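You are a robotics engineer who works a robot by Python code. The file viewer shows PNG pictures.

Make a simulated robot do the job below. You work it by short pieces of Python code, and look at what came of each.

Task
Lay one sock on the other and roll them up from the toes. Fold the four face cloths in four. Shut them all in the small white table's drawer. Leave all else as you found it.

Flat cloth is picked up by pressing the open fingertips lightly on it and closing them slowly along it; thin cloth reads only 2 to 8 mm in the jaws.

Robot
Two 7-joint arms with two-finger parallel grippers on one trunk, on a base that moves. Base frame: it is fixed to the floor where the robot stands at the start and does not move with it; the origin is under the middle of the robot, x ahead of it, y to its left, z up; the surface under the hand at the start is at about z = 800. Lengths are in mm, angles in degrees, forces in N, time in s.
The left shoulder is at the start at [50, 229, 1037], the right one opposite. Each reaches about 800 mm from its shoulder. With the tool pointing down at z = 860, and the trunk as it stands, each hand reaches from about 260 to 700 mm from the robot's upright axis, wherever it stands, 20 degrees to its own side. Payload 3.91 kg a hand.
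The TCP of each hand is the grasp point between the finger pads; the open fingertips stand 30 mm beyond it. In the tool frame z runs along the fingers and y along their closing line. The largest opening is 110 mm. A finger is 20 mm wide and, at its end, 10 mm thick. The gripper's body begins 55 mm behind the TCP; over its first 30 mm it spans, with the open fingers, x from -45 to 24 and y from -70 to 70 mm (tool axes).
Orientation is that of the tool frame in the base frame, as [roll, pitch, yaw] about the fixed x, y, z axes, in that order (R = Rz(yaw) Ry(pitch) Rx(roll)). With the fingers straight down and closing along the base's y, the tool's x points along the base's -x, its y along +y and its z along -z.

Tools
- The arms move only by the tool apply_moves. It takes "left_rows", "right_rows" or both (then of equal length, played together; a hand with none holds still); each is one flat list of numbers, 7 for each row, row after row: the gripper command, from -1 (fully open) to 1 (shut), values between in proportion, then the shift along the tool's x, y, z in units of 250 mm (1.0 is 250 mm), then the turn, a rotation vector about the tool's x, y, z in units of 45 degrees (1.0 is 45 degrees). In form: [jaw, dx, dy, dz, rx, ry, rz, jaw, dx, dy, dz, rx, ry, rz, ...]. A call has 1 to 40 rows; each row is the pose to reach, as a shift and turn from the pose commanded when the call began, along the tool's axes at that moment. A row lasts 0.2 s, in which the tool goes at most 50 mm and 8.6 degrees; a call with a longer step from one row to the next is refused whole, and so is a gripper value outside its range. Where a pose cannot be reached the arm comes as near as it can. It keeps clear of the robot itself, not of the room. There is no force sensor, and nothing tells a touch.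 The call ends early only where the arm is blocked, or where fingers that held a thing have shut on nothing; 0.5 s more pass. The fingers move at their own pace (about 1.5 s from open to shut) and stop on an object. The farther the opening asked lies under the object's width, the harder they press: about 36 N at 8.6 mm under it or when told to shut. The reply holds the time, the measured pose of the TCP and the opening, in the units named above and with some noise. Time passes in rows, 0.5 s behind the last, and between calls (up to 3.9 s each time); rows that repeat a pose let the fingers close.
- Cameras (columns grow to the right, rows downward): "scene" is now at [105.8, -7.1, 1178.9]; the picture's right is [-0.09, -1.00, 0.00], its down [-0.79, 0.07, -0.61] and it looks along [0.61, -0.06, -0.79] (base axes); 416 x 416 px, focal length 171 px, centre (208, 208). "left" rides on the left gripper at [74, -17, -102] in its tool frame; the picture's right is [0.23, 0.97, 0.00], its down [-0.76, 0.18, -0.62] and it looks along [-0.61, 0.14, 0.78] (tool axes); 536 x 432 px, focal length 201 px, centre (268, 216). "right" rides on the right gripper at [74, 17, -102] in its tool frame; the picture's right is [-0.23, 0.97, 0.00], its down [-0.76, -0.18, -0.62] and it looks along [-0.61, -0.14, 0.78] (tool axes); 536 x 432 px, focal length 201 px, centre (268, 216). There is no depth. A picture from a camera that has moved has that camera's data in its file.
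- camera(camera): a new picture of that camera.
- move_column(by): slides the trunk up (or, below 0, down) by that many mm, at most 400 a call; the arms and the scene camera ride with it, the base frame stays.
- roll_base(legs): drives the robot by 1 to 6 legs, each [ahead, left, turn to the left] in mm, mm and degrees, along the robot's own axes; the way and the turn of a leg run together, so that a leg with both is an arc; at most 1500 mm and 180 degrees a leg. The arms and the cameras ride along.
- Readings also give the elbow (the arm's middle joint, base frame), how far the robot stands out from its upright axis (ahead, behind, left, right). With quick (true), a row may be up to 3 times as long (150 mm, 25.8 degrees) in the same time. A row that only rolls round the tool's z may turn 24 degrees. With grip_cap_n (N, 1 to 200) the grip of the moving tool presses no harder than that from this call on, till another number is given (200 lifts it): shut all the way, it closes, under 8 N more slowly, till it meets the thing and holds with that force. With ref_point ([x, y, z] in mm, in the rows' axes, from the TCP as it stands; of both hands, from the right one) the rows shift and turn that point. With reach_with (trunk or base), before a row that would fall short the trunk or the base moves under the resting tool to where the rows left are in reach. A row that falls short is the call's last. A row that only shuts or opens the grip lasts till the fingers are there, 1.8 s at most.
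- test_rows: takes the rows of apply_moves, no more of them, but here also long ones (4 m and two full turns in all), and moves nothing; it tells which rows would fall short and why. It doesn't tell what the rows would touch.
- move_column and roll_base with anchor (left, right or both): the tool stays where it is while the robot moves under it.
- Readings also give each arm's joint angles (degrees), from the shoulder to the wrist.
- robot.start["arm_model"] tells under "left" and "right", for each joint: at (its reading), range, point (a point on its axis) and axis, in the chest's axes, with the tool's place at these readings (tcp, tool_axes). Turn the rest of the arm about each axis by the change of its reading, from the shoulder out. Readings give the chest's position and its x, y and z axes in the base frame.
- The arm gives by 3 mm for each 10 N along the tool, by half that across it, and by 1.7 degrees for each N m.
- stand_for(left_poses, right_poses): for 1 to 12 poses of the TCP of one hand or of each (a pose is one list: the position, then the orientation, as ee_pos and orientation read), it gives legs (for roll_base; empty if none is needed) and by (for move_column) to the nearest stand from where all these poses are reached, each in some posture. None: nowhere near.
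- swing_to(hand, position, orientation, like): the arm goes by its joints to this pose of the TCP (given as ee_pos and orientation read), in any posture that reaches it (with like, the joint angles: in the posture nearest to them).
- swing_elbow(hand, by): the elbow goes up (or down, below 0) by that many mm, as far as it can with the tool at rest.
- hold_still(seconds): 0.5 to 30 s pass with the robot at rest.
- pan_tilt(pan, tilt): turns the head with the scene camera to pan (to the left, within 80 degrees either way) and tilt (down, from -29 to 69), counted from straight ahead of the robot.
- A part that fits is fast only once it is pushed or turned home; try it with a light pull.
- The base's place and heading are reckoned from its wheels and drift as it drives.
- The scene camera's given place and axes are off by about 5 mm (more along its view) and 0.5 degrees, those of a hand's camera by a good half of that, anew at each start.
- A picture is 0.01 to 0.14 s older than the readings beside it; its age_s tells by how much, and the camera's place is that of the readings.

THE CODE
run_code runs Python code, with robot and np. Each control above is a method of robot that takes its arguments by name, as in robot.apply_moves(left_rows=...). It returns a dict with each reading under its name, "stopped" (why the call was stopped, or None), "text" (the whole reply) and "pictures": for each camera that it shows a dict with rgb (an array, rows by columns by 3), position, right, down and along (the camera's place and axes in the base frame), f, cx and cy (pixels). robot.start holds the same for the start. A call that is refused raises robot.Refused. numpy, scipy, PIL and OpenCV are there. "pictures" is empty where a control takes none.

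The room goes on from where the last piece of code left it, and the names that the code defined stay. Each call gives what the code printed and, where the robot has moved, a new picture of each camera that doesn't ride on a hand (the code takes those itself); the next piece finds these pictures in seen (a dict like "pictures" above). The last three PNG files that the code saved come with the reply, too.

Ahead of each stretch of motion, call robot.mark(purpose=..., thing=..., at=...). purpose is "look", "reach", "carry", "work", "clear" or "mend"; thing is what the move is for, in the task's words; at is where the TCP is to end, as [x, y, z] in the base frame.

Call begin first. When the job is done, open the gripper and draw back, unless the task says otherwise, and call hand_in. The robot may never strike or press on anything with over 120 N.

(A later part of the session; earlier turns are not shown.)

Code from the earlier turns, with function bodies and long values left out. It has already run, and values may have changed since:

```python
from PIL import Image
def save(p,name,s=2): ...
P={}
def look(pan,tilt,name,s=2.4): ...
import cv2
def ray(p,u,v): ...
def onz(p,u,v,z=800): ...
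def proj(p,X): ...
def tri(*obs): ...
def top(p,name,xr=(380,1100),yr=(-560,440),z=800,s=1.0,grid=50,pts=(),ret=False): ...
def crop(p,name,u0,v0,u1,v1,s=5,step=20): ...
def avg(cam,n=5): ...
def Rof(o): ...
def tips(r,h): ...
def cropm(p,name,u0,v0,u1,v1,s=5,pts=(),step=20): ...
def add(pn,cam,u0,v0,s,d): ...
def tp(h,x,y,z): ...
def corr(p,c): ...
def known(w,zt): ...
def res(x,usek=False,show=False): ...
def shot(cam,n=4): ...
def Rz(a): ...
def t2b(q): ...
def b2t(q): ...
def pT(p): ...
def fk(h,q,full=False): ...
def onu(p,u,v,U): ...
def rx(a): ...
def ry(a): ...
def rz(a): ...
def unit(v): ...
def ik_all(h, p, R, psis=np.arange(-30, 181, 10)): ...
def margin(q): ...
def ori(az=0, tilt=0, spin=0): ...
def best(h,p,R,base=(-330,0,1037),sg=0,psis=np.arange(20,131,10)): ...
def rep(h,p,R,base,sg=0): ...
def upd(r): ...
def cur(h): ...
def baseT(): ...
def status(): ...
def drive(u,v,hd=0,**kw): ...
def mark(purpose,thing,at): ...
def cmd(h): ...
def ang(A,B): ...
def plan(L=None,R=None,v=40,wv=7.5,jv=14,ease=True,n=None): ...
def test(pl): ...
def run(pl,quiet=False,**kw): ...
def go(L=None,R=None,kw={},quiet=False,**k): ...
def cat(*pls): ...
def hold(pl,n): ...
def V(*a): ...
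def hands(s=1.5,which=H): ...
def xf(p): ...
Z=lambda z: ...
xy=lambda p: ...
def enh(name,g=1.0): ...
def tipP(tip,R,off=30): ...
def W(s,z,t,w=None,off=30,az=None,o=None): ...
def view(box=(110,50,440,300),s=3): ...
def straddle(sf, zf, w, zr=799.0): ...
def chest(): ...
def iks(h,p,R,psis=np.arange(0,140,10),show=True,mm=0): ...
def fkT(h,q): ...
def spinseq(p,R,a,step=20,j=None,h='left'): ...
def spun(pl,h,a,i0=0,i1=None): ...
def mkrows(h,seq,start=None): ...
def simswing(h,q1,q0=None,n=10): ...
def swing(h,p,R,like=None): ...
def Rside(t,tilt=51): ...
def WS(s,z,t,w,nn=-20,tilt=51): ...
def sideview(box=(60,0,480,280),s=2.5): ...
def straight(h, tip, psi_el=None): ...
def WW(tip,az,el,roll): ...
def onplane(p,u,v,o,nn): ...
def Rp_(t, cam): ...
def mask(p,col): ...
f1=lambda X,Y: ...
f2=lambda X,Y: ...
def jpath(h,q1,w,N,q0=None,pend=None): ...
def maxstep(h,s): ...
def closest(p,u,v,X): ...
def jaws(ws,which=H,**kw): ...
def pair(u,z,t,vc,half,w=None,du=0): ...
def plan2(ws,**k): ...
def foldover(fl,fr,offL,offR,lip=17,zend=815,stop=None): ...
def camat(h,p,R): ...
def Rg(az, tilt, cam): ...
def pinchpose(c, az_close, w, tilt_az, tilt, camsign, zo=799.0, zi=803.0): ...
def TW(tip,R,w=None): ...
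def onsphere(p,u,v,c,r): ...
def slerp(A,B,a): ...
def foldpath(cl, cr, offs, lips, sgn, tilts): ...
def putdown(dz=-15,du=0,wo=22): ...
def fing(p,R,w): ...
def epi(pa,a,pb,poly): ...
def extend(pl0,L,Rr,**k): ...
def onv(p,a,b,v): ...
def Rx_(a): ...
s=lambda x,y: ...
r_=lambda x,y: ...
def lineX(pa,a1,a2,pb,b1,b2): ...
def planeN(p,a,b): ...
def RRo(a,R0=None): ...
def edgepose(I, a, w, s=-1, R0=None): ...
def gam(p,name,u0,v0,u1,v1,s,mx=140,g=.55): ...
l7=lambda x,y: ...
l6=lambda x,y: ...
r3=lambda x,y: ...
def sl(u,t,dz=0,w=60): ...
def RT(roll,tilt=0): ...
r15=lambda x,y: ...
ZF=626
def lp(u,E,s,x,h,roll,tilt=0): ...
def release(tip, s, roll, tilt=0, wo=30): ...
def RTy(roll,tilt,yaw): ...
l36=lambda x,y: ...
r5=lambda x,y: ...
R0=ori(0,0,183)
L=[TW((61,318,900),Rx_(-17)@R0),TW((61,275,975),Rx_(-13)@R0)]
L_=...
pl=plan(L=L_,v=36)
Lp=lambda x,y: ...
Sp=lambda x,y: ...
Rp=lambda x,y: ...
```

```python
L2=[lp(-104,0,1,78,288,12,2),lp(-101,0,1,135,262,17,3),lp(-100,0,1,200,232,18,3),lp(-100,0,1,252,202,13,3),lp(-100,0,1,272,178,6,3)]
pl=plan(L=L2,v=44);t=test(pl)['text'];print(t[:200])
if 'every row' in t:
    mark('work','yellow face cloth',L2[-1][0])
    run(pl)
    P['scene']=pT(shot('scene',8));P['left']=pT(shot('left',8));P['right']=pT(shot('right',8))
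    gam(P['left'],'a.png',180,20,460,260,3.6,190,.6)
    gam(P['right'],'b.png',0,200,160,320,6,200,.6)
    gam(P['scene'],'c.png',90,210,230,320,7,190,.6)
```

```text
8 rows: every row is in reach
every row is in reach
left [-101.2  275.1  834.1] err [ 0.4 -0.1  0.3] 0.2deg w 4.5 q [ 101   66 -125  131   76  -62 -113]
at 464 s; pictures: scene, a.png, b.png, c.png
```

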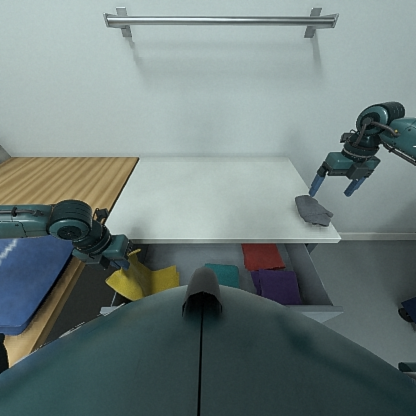

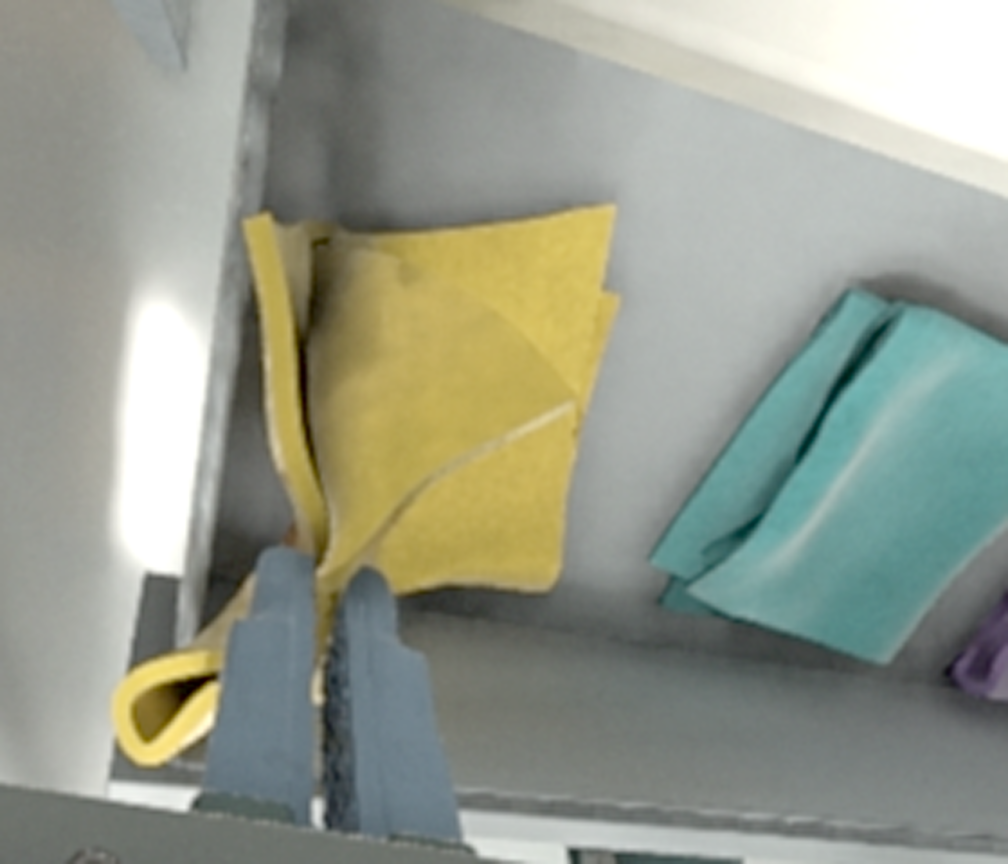

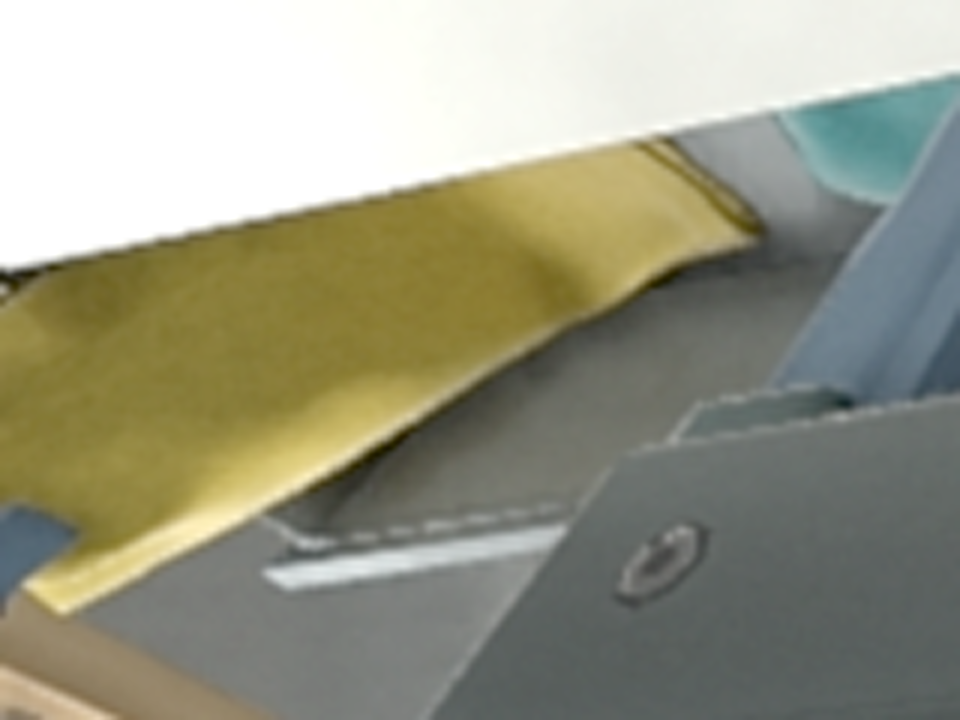

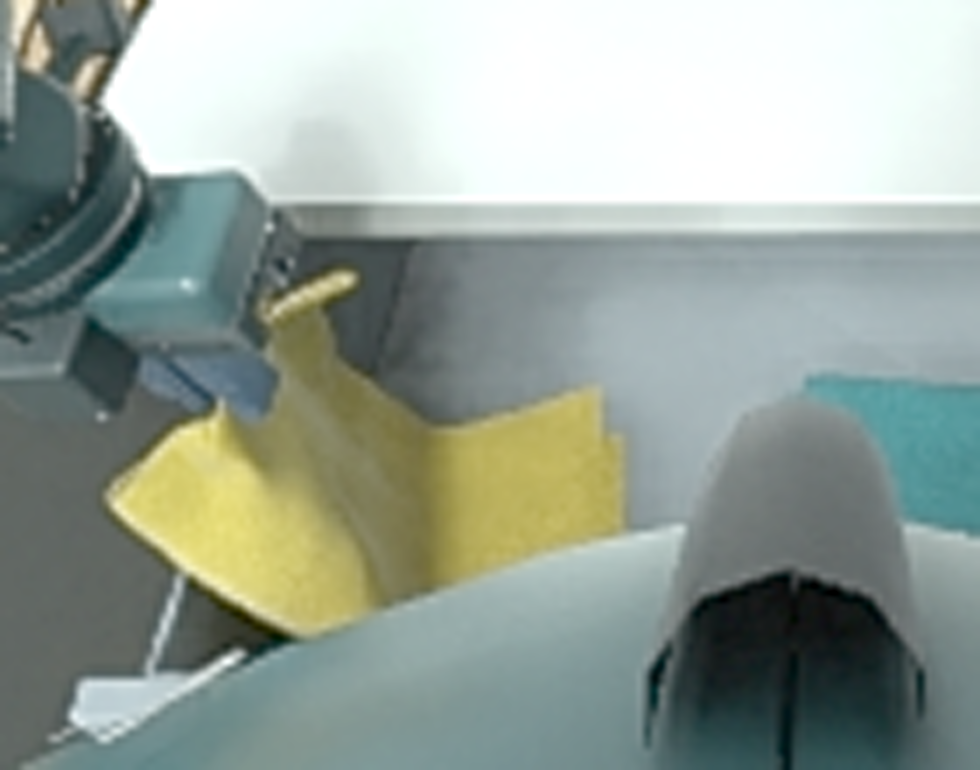

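```python
Lp=lambda x,y:(P['left'],180+x/3.6,20+y/3.6)
for px,z in [((615,205),636),((620,295),631),((552,590),640),((400,595),640),((380,237),636)]:
    print(px,np.round(onz(*Lp(*px),z)))
Sp=lambda x,y:(P['scene'],90+x/7,210+y/7)
print(tri(Lp(615,205),Sp(598,386)),tri(Lp(620,295),Sp(624,436)))
print('tube top',tri(Lp(140,760),Sp(108,497)),'flop',tri(Lp(575,403),Sp(355,278)))
for px,z in [((850,290),640),((650,558),636),((688,590),650),((662,603),631),((703,557),641),((885,662),645),((900,305),655)]:
    print('teal',px,np.round(onz(*Lp(*px),z)))
gam(P['left'],'a.png',345,85,455,215,8,140,.7)
```

```text
(615, 205) [-14. 162. 636.]
(620, 295) [-40. 144. 631.]
(552, 590) [-162.  122.  640.]
(400, 595) [-177.  195.  640.]
(380, 237) [-42. 243. 636.]
(array([-13.6, 160.2, 633.1]), [0.8, 0.8]) (array([-40. , 142.6, 628.8]), [0.2, 0.2])
tube top (array([-144.4,  304.6,  811.1]), [0.6, 0.6]) flop (array([-52. , 237.4, 811.9]), [1.3, 1.3])
teal (850, 290) [-19.  57. 640.]
teal (650, 558) [-139.   78.  636.]
teal (688, 590) [-146.   61.  650.]
teal (662, 603) [-163.   55.  631.]
teal (703, 557) [-132.   55.  641.]
teal (885, 662) [-169.  -82.  645.]
teal (900, 305) [-19.  46. 655.]
at 464 s; pictures: a.png
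```

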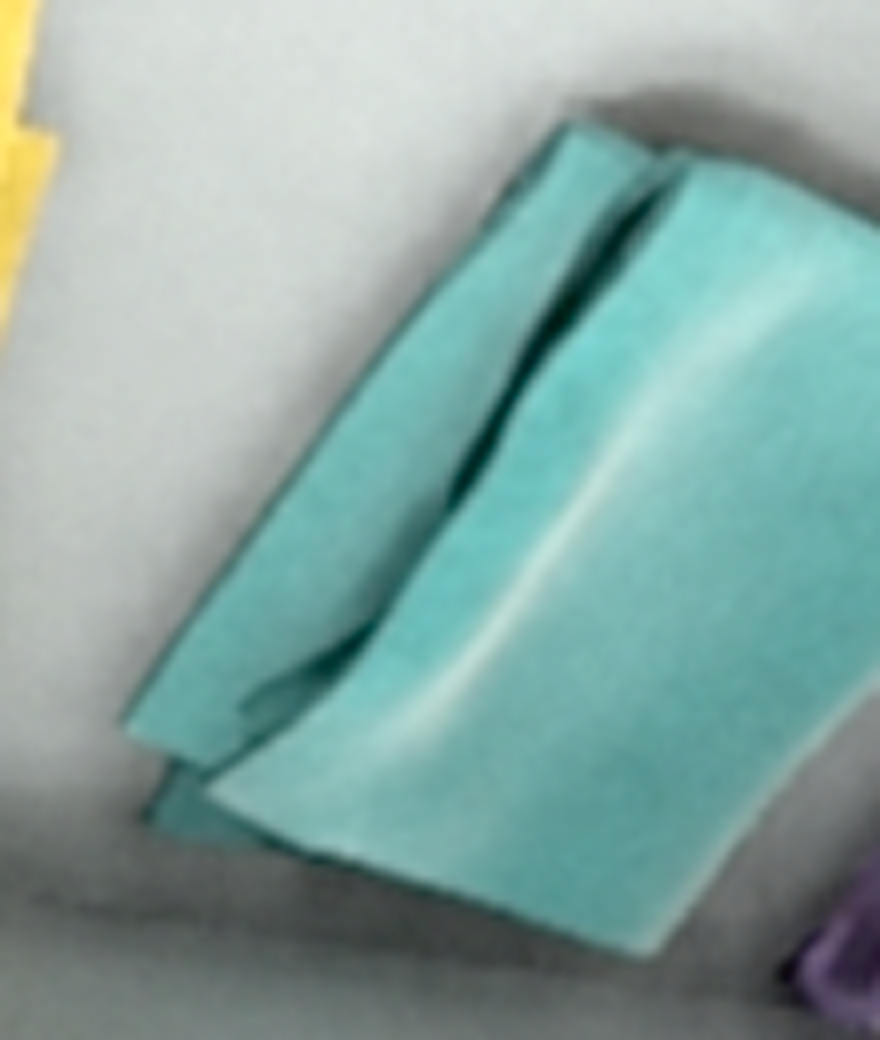

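```python
M=V(-95,137,0);dY=V(-np.sin(np.radians(12)),np.cos(np.radians(12)),0);nY=V(dY[1],-dY[0],0)
def lpy(x,h,roll,yaw,tilt,lat=0): return TW(M+dY*x+nY*lat+Z(ZF+h),Rz(yaw)@RT(-roll,tilt))
L3=[lpy(124,148,-1,4,4,16),lpy(104,115,-10,8,5,8),lpy(72,86,-19,11,6,3),lpy(44,58,-26,13,6),lpy(26,42,-28,13,6)]
for p_,R_ in L3: print(np.round(p_),'cam',np.round(p_+R_@V(74,-17,-102)))
pl=plan(L=L3,v=30);t=test(pl)['text'];print(t[:200])
if 'every row' in t:
    mark('work','yellow face cloth',L3[-1][0])
    run(pl)
    P['scene']=pT(shot('scene',8));P['left']=pT(shot('left',8));P['right']=pT(shot('right',8))
    gam(P['left'],'a.png',80,0,420,280,3,190,.6)
    gam(P['right'],'b.png',0,200,160,320,6,200,.6)
    gam(P['scene'],'c.png',90,210,230,320,7,190,.6)
```

```text
Traceback (most recent call last):
  File "code239", line 5, in <module>
    for p_,R_ in L3: print(np.round(p_),'cam',np.round(p_+R_@V(74,-17,-102)))
        ^^^^^
ValueError: too many values to unpack (expected 2)
at 464 s; pictures: none, as the robot has not moved
```

```python
for w in L3: print(np.round(w[0]),'cam',np.round(w[0]+w[1]@V(74,-17,-102)),w[2:])
pl=plan(L=L3,v=30);t=test(pl)['text'];print(t[:200])
if 'every row' in t:
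    mark('work','yellow face cloth',L3[-1][0])
    run(pl)
    P['scene']=pT(shot('scene',8));P['left']=pT(shot('left',8));P['right']=pT(shot('right',8))
    gam(P['left'],'a.png',80,0,420,280,3,190,.6)
    gam(P['right'],'b.png',0,200,160,320,6,200,.6)
    gam(P['scene'],'c.png',90,210,230,320,7,190,.6)
```

```text
[-107.  261.  804.] cam [-42. 281. 911.] (None,)
[-111.  235.  770.] cam [-46. 242. 880.] (None,)
[-108.  198.  740.] cam [-43. 191. 849.] (None,)
[-104.  167.  711.] cam [-36. 149. 816.] (None,)
[-100.  148.  694.] cam [-31. 127. 799.] (None,)
8 rows: every row is in reach
every row is in reach
left [-99.8 147.5 694.5] err [ 0.5 -0.6  0.2] 0.2deg w 4.5 q [  75   11 -124   96   71  -85  -73]
at 466 s; pictures: scene, a.png, b.png, c.png
```

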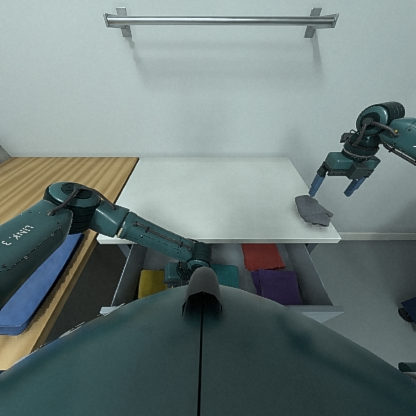

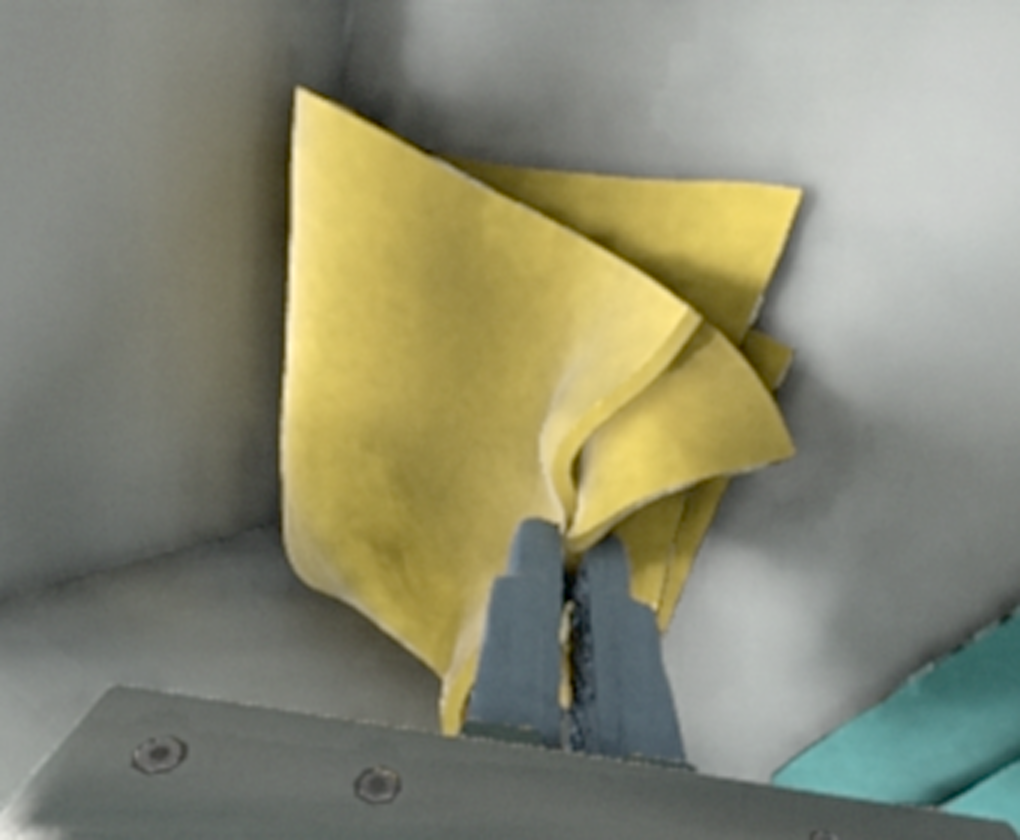

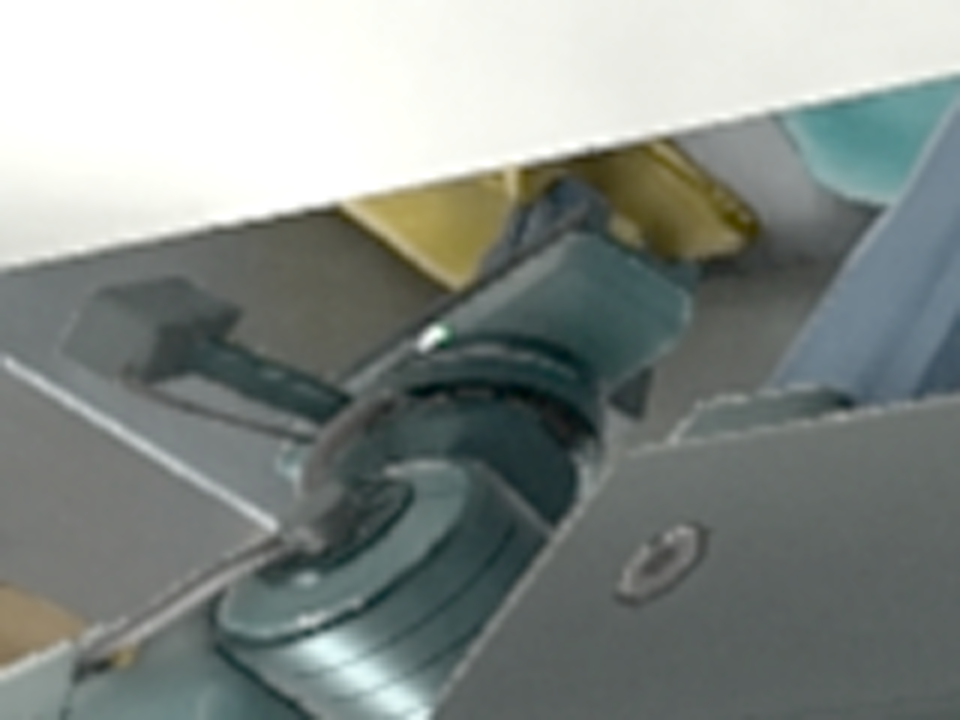

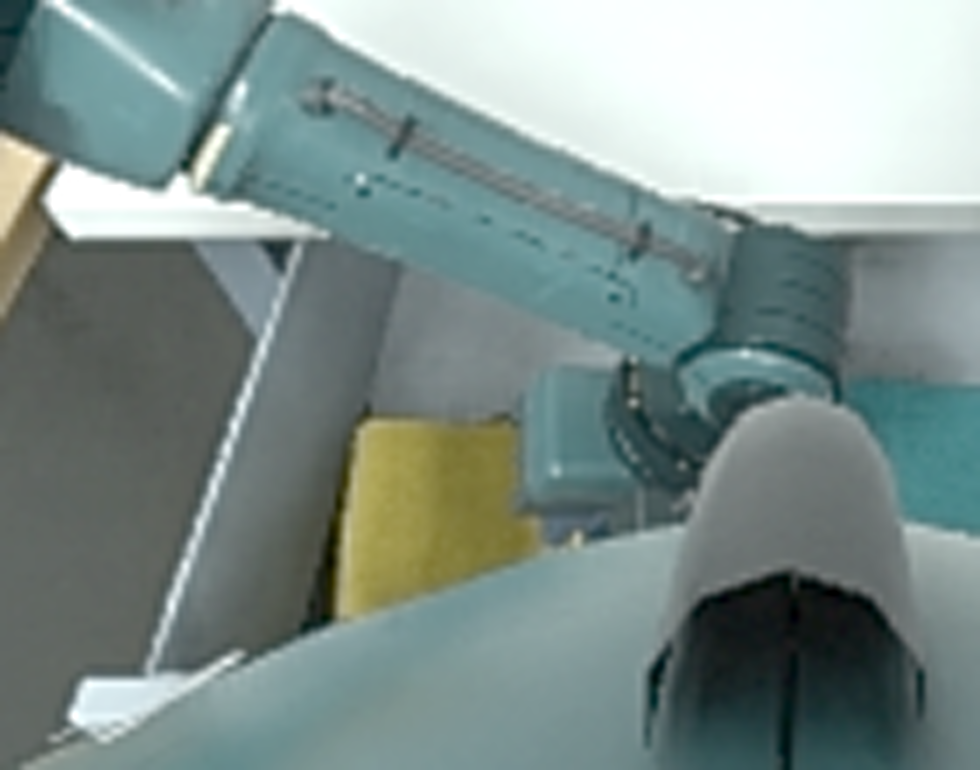

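```python
Lp=lambda x,y:(P['left'],80+x/3,0+y/3)
print(P['left']['position'])
for px,zs in [((802,190),(636,)),((793,350),(631,)),((665,630),(631,)),((697,315),(650,665,680)),((793,455),(640,655,670)),((452,735),(660,675,690)),((298,88),(645,655)),((295,570),(645,655)),((440,672),(660,670))]:
    print(px,[np.round(onz(*Lp(*px),z)) for z in zs])
Sp=lambda x,y:(P['scene'],90+x/7,210+y/7)
print(tri(Lp(298,88),Sp(362,422)))
```

```text
[-31.1 127.5 798.6]
(802, 190) [array([-15., 161., 636.])]
(793, 350) [array([-41., 145., 631.])]
(665, 630) [array([-122.,  132.,  631.])]
(697, 315) [array([-43., 165., 650.]), array([-42., 162., 665.]), array([-41., 158., 680.])]
(793, 455) [array([-58., 131., 640.]), array([-56., 131., 655.]), array([-53., 130., 670.])]
(452, 735) [array([-187.,  170.,  660.]), array([-170.,  166.,  675.]), array([-153.,  161.,  690.])]
(298, 88) [array([-46., 288., 645.]), array([-45., 278., 655.])]
(295, 570) [array([-184.,  260.,  645.]), array([-174.,  251.,  655.])]
(440, 672) [array([-166.,  184.,  660.]), array([-157.,  180.,  670.])]
(array([-44.6, 277.6, 656. ]), [0.7, 0.7])
at 466 s; pictures: none, as the robot has not moved
```

```python
tip=V(-91,153,651);yw=17
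w=TW(tip,Rz(yw)@RT(29,11))
rel=[(tip+Rz(yw)@(p_-tip)+V(-k,0,0),Rz(yw)@R_,j_) for (p_,R_,j_),k in zip(release(tip,+1,29,tilt=11),(0,0,0,2,6,10,12))]
for r_0 in [w]+rel: print(np.round(r_0[0]),'cam',np.round(r_0[0]+r_0[1]@V(74,-17,-102)))
mark('work','yellow face cloth',w[0])
go(L=[w],v=12,ease=False)
P['left']=pT(shot('left',6));gam(P['left'],'b.png',80,0,420,280,3,190,.6)
mark('clear','yellow face cloth',rel[-1][0])
run({'left':rel})
P['scene']=pT(shot('scene',8));P['left']=pT(shot('left',8))
gam(P['left'],'a.png',120,20,420,260,3.4,190,.6)
```

```text
[-92. 138. 677.] cam [-30. 114. 785.]
[-91. 135. 675.] cam [-29. 112. 783.]
[-90. 132. 676.] cam [-29. 114. 786.]
[-90. 131. 677.] cam [-30. 117. 788.]
[-90. 125. 688.] cam [-31. 113. 800.]
[-91. 115. 708.] cam [-34. 111. 822.]
[-95. 114. 740.] cam [-41. 121. 855.]
[-100.  123.  773.] cam [-50. 143. 888.]
left [-92.6 137.3 677.6] err [-0.3 -0.4  0.8] 0.2deg w 4.5 q [  73    6 -126   91   70  -86  -69]
left [-100.   122.   773.5] err [-0.3 -0.7  0.8] 0.2deg w 30.2 q [  84   22 -117  119   62  -78  -59]
at 468 s; pictures: scene, b.png, a.png
```

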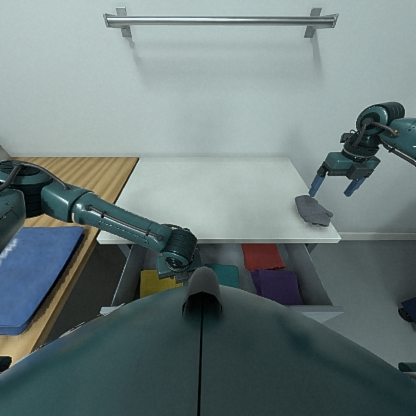

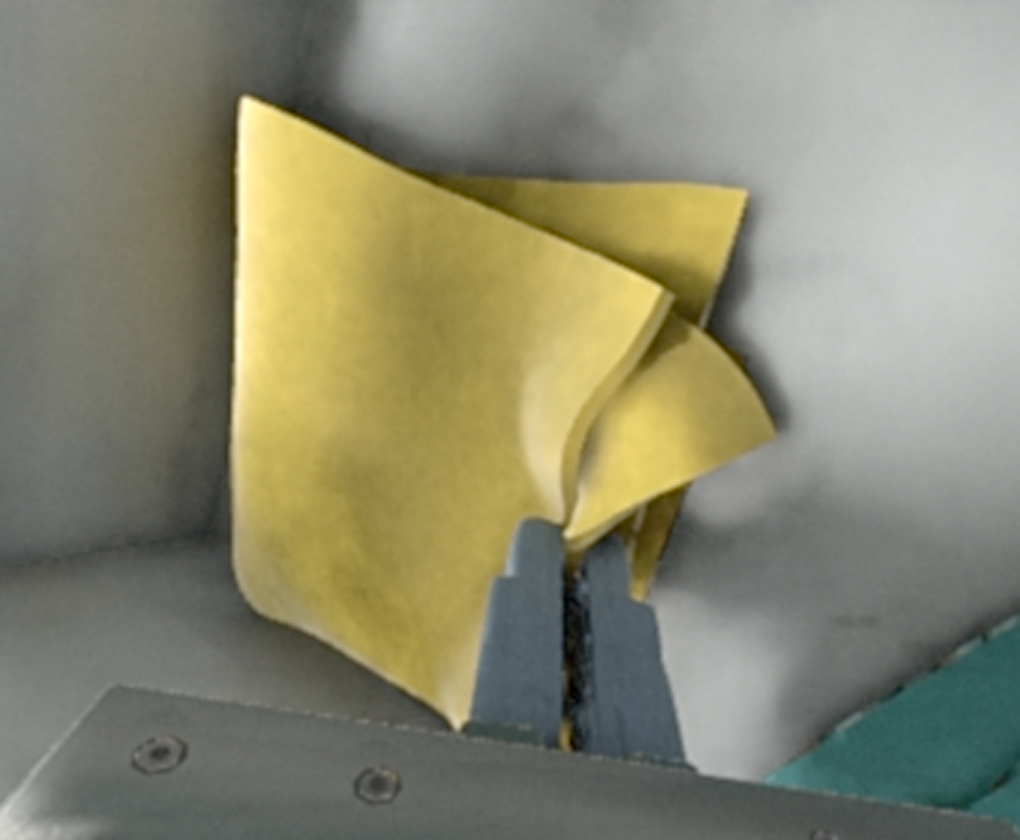

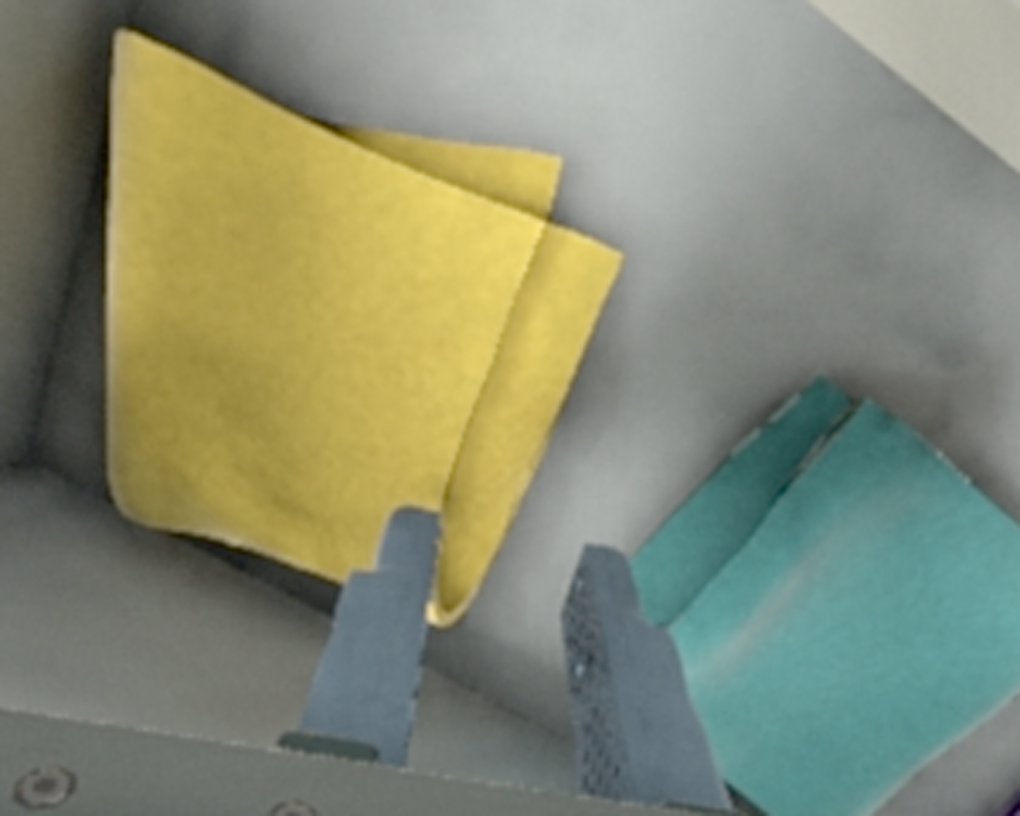

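```python
Lp=lambda x,y:(P['left'],120+x/3.4,20+y/3.4)
print(P['left']['position'])
for n,px,z in [('A',(562,157),636),('C',(547,222),644),('D',(623,255),640),('tube',(443,625),648),('foldfar',(122,30),650),('foldnear',(125,515),648),('teal far',(822,377),640),('teal2',(635,555),636)]:
    print(n,np.round(onz(*Lp(*px),z)))
P['right']=pT(shot('right',8))
top(P['right'],'b.png',(-20,230),(-450,-250),830,4,25)
Image.fromarray(cv2.resize(np.asarray(P['right']['rgb']).astype(np.uint8)[:260,150:400],None,fx=4,fy=4,interpolation=cv2.INTER_CUBIC)).save('a.png')
gam(P['scene'],'c.png',280,170,350,245,12,230,.8)
```

```text
[-51.9 143.3 888.3]
A [-11. 163. 636.]
C [-28. 158. 644.]
D [-23. 133. 640.]
tube [-159.  124.  648.]
foldfar [-48. 281. 650.]
foldnear [-181.  244.  648.]
teal far [-20.  57. 640.]
teal2 [-101.   74.  636.]
at 468 s; pictures: b.png, a.png, c.png
```

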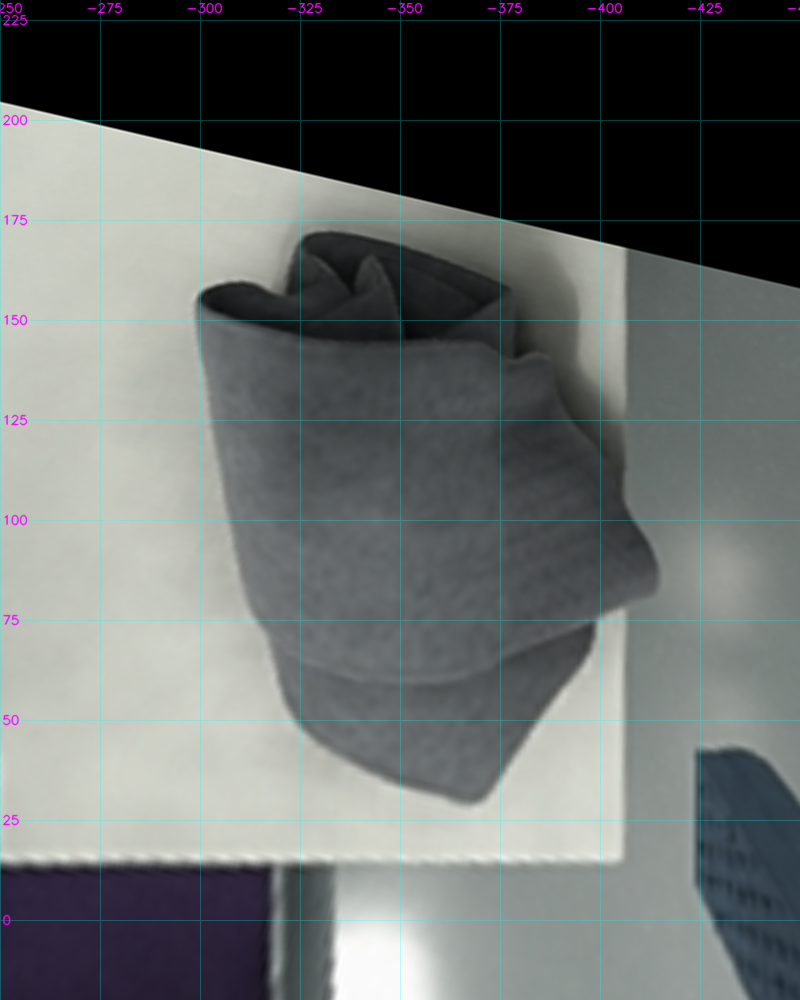

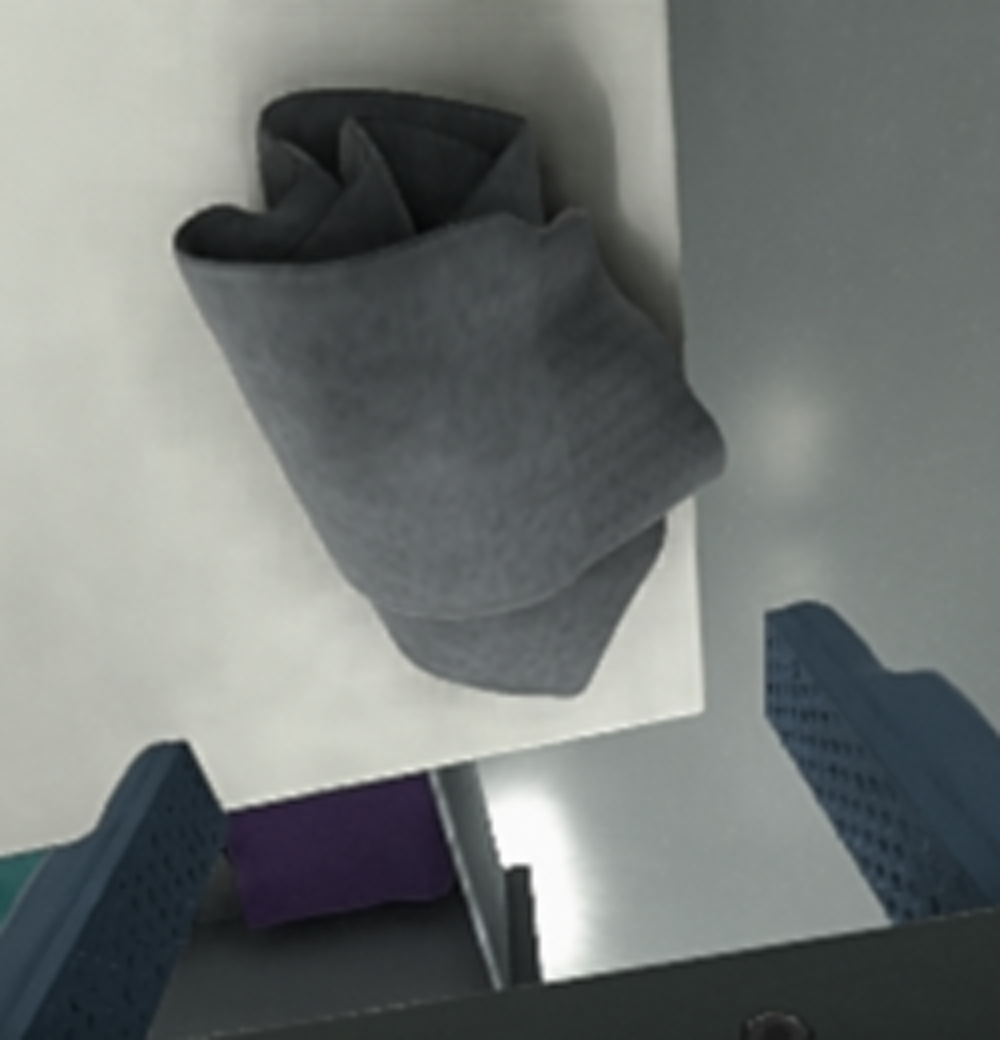

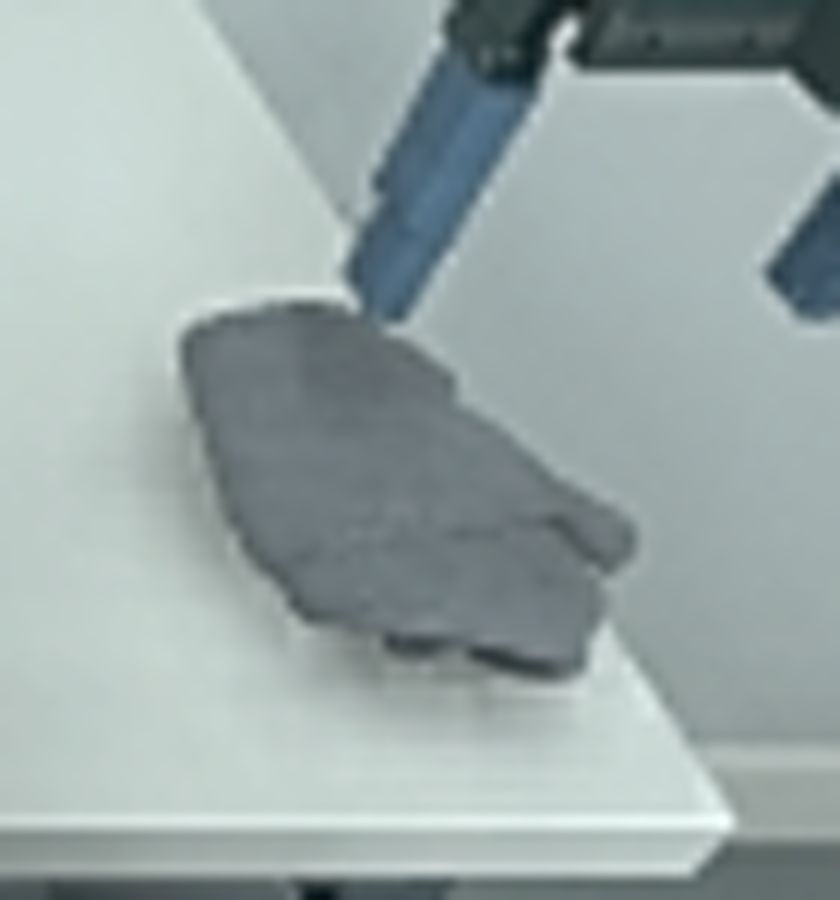

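```python
Rs=Rz(6)@RT(0)
Lw=[TW((-95,190,850),Rz(10)@RT(0,6)),TW((-70,310,900),Rz(5)@RT(0,4))]
Rw=[TW((90,-352,900),Rz(3)@RT(0))[:2]+(110,),TW((100,-356,872),Rs)[:2]+(110,)]
pl=plan(L=Lw,R=Rw);t=test(pl)['text'];print(t[:200])
if 'every row' in t:
    mark('reach','socks',Rw[-1][0])
    run(pl)
    P['right2']=pT(shot('right',8))
    top(P['right2'],'b.png',(-20,230),(-450,-250),828,4,25)
    Image.fromarray(cv2.resize(np.asarray(P['right2']['rgb']).astype(np.uint8)[:300,130:430],None,fx=3.3,fy=3.3,interpolation=cv2.INTER_CUBIC)).save('a.png')
```

```text
8 rows: every row is in reach
every row is in reach
left [-72.5 309.9 930.2] err [-0.4  0.   0.3] 0.3deg w 30.2 q [ 106   70 -109  129   88  -82 -116]
right [ 100.  -356.4  902.2] err [-0.  -0.4  0.2] 0.3deg w 107.8 q [ 76  54 -73  74 -99  93  13]
at 471 s; pictures: scene, b.png, a.png
```

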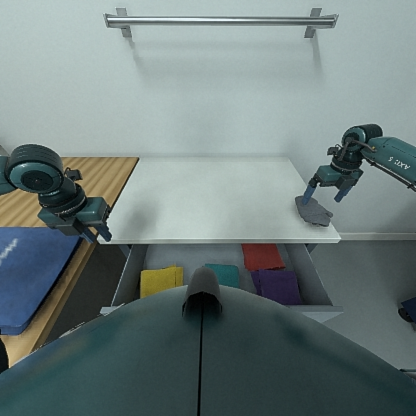

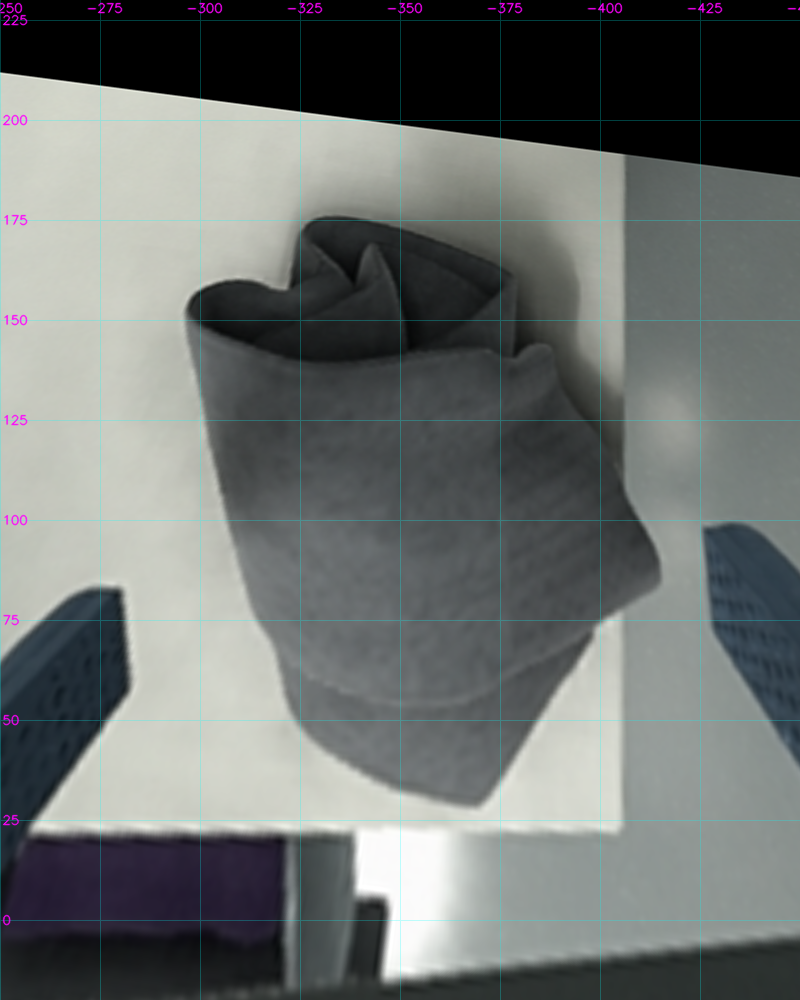

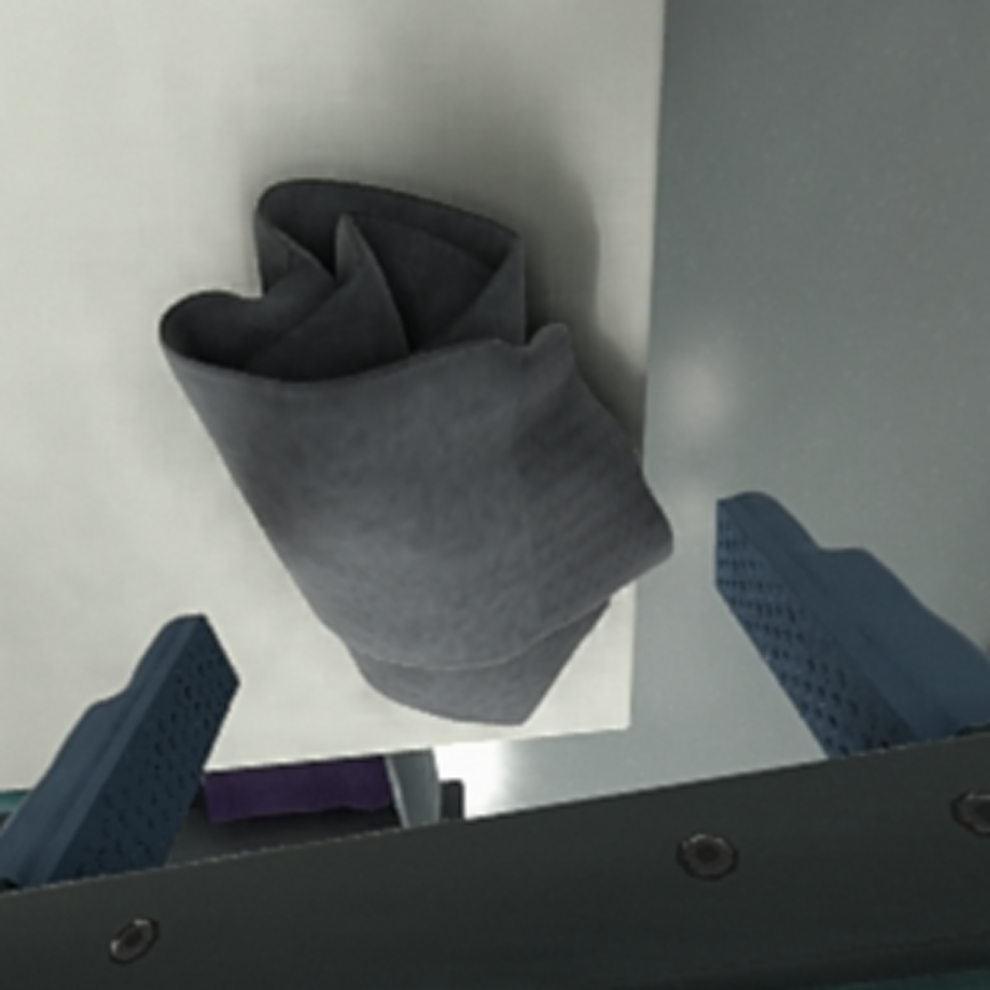

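```python
c=(100,-352)
Rw=[TW((100,-354,850),Rs)[:2]+(108,),TW((*c,826),Rs)[:2]+(98,),TW((100,-351,803),Rs)[:2]+(88,)]
mark('reach','socks',Rw[-1][0])
pl=plan(R=Rw,v=22)
pl['right']+= [(Rw[-1][0],Rs,j) for j in (74,60,46,0,0)]
run(pl,grip_cap_n=7)
P['right']=pT(shot('right',8));P['scene']=pT(shot('scene',8))
gam(P['right'],'a.png',130,0,430,300,3.3,170,.7)
gam(P['scene'],'c.png',270,160,360,250,10,230,.8)
```

```text
right [  99.6 -351.8  836.7] err [-0.4 -0.8  3.7] 0.4deg w 24.9 q [  69   53  -74   72 -102   85   12]
at 478 s; pictures: scene, a.png, c.png
```

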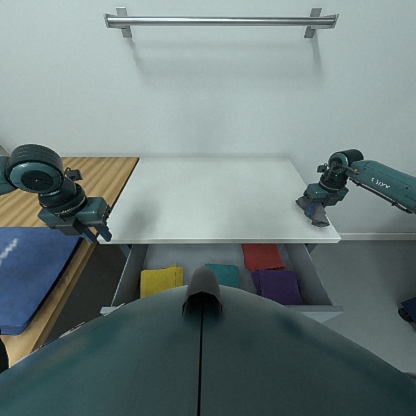

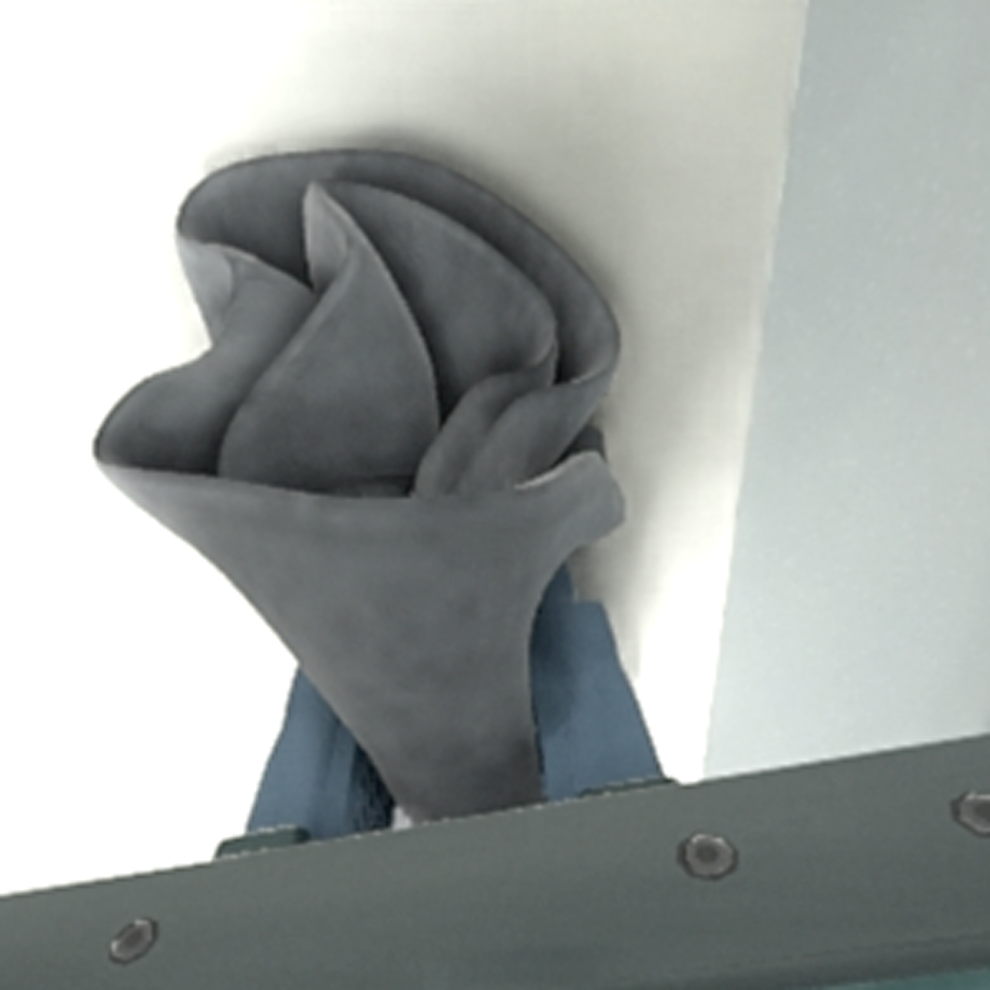

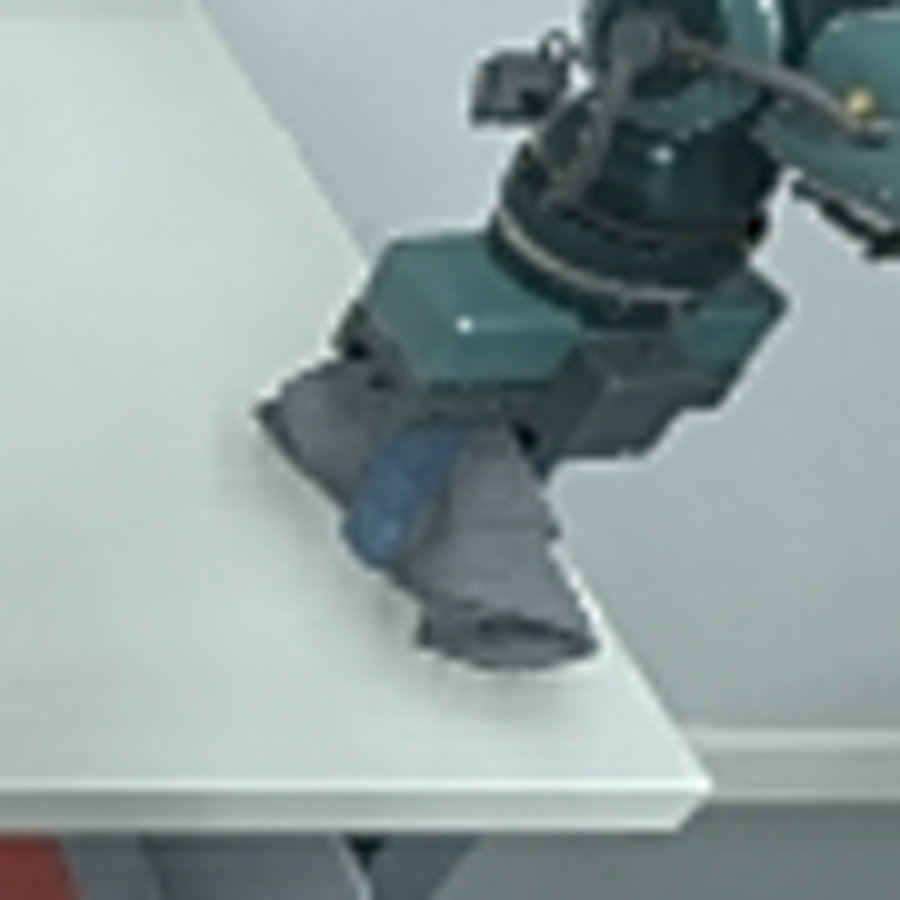

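```python
Rw=[TW((98,-345,850),Rs),TW((40,-220,885),Rz(4)@RT(0,2)),TW((-80,-20,880),Rz(1)@RT(0,4)),TW((-103,85,810),RT(0,5)),TW((-104,98,725),RT(0,5))]
pl=plan(R=Rw,v=40);t=test(plan(R=Rw+[TW((-104,100,645),RT(12,5))]))['text'];print(t[:300])
if 'every row' in t:
    mark('carry','socks',TW((-104,100,645),RT(0,5))[0])
    run(pl)
    P['right']=pT(shot('right',8));P['scene']=pT(shot('scene',8));P['left']=pT(shot('left',8))
    gam(P['right'],'a.png',80,0,480,300,2.5,150,.7)
    gam(P['left'],'b.png',250,60,480,290,4,170,.7)
```

```text
19 rows: every row is in reach
every row is in reach
right [-107.1   97.8  755.6] err [-0.5 -0.2  0.7] 0.3deg w 20.7 q [  64    5  -98   99 -122   86   97]
at 482 s; pictures: scene, a.png, b.png
```

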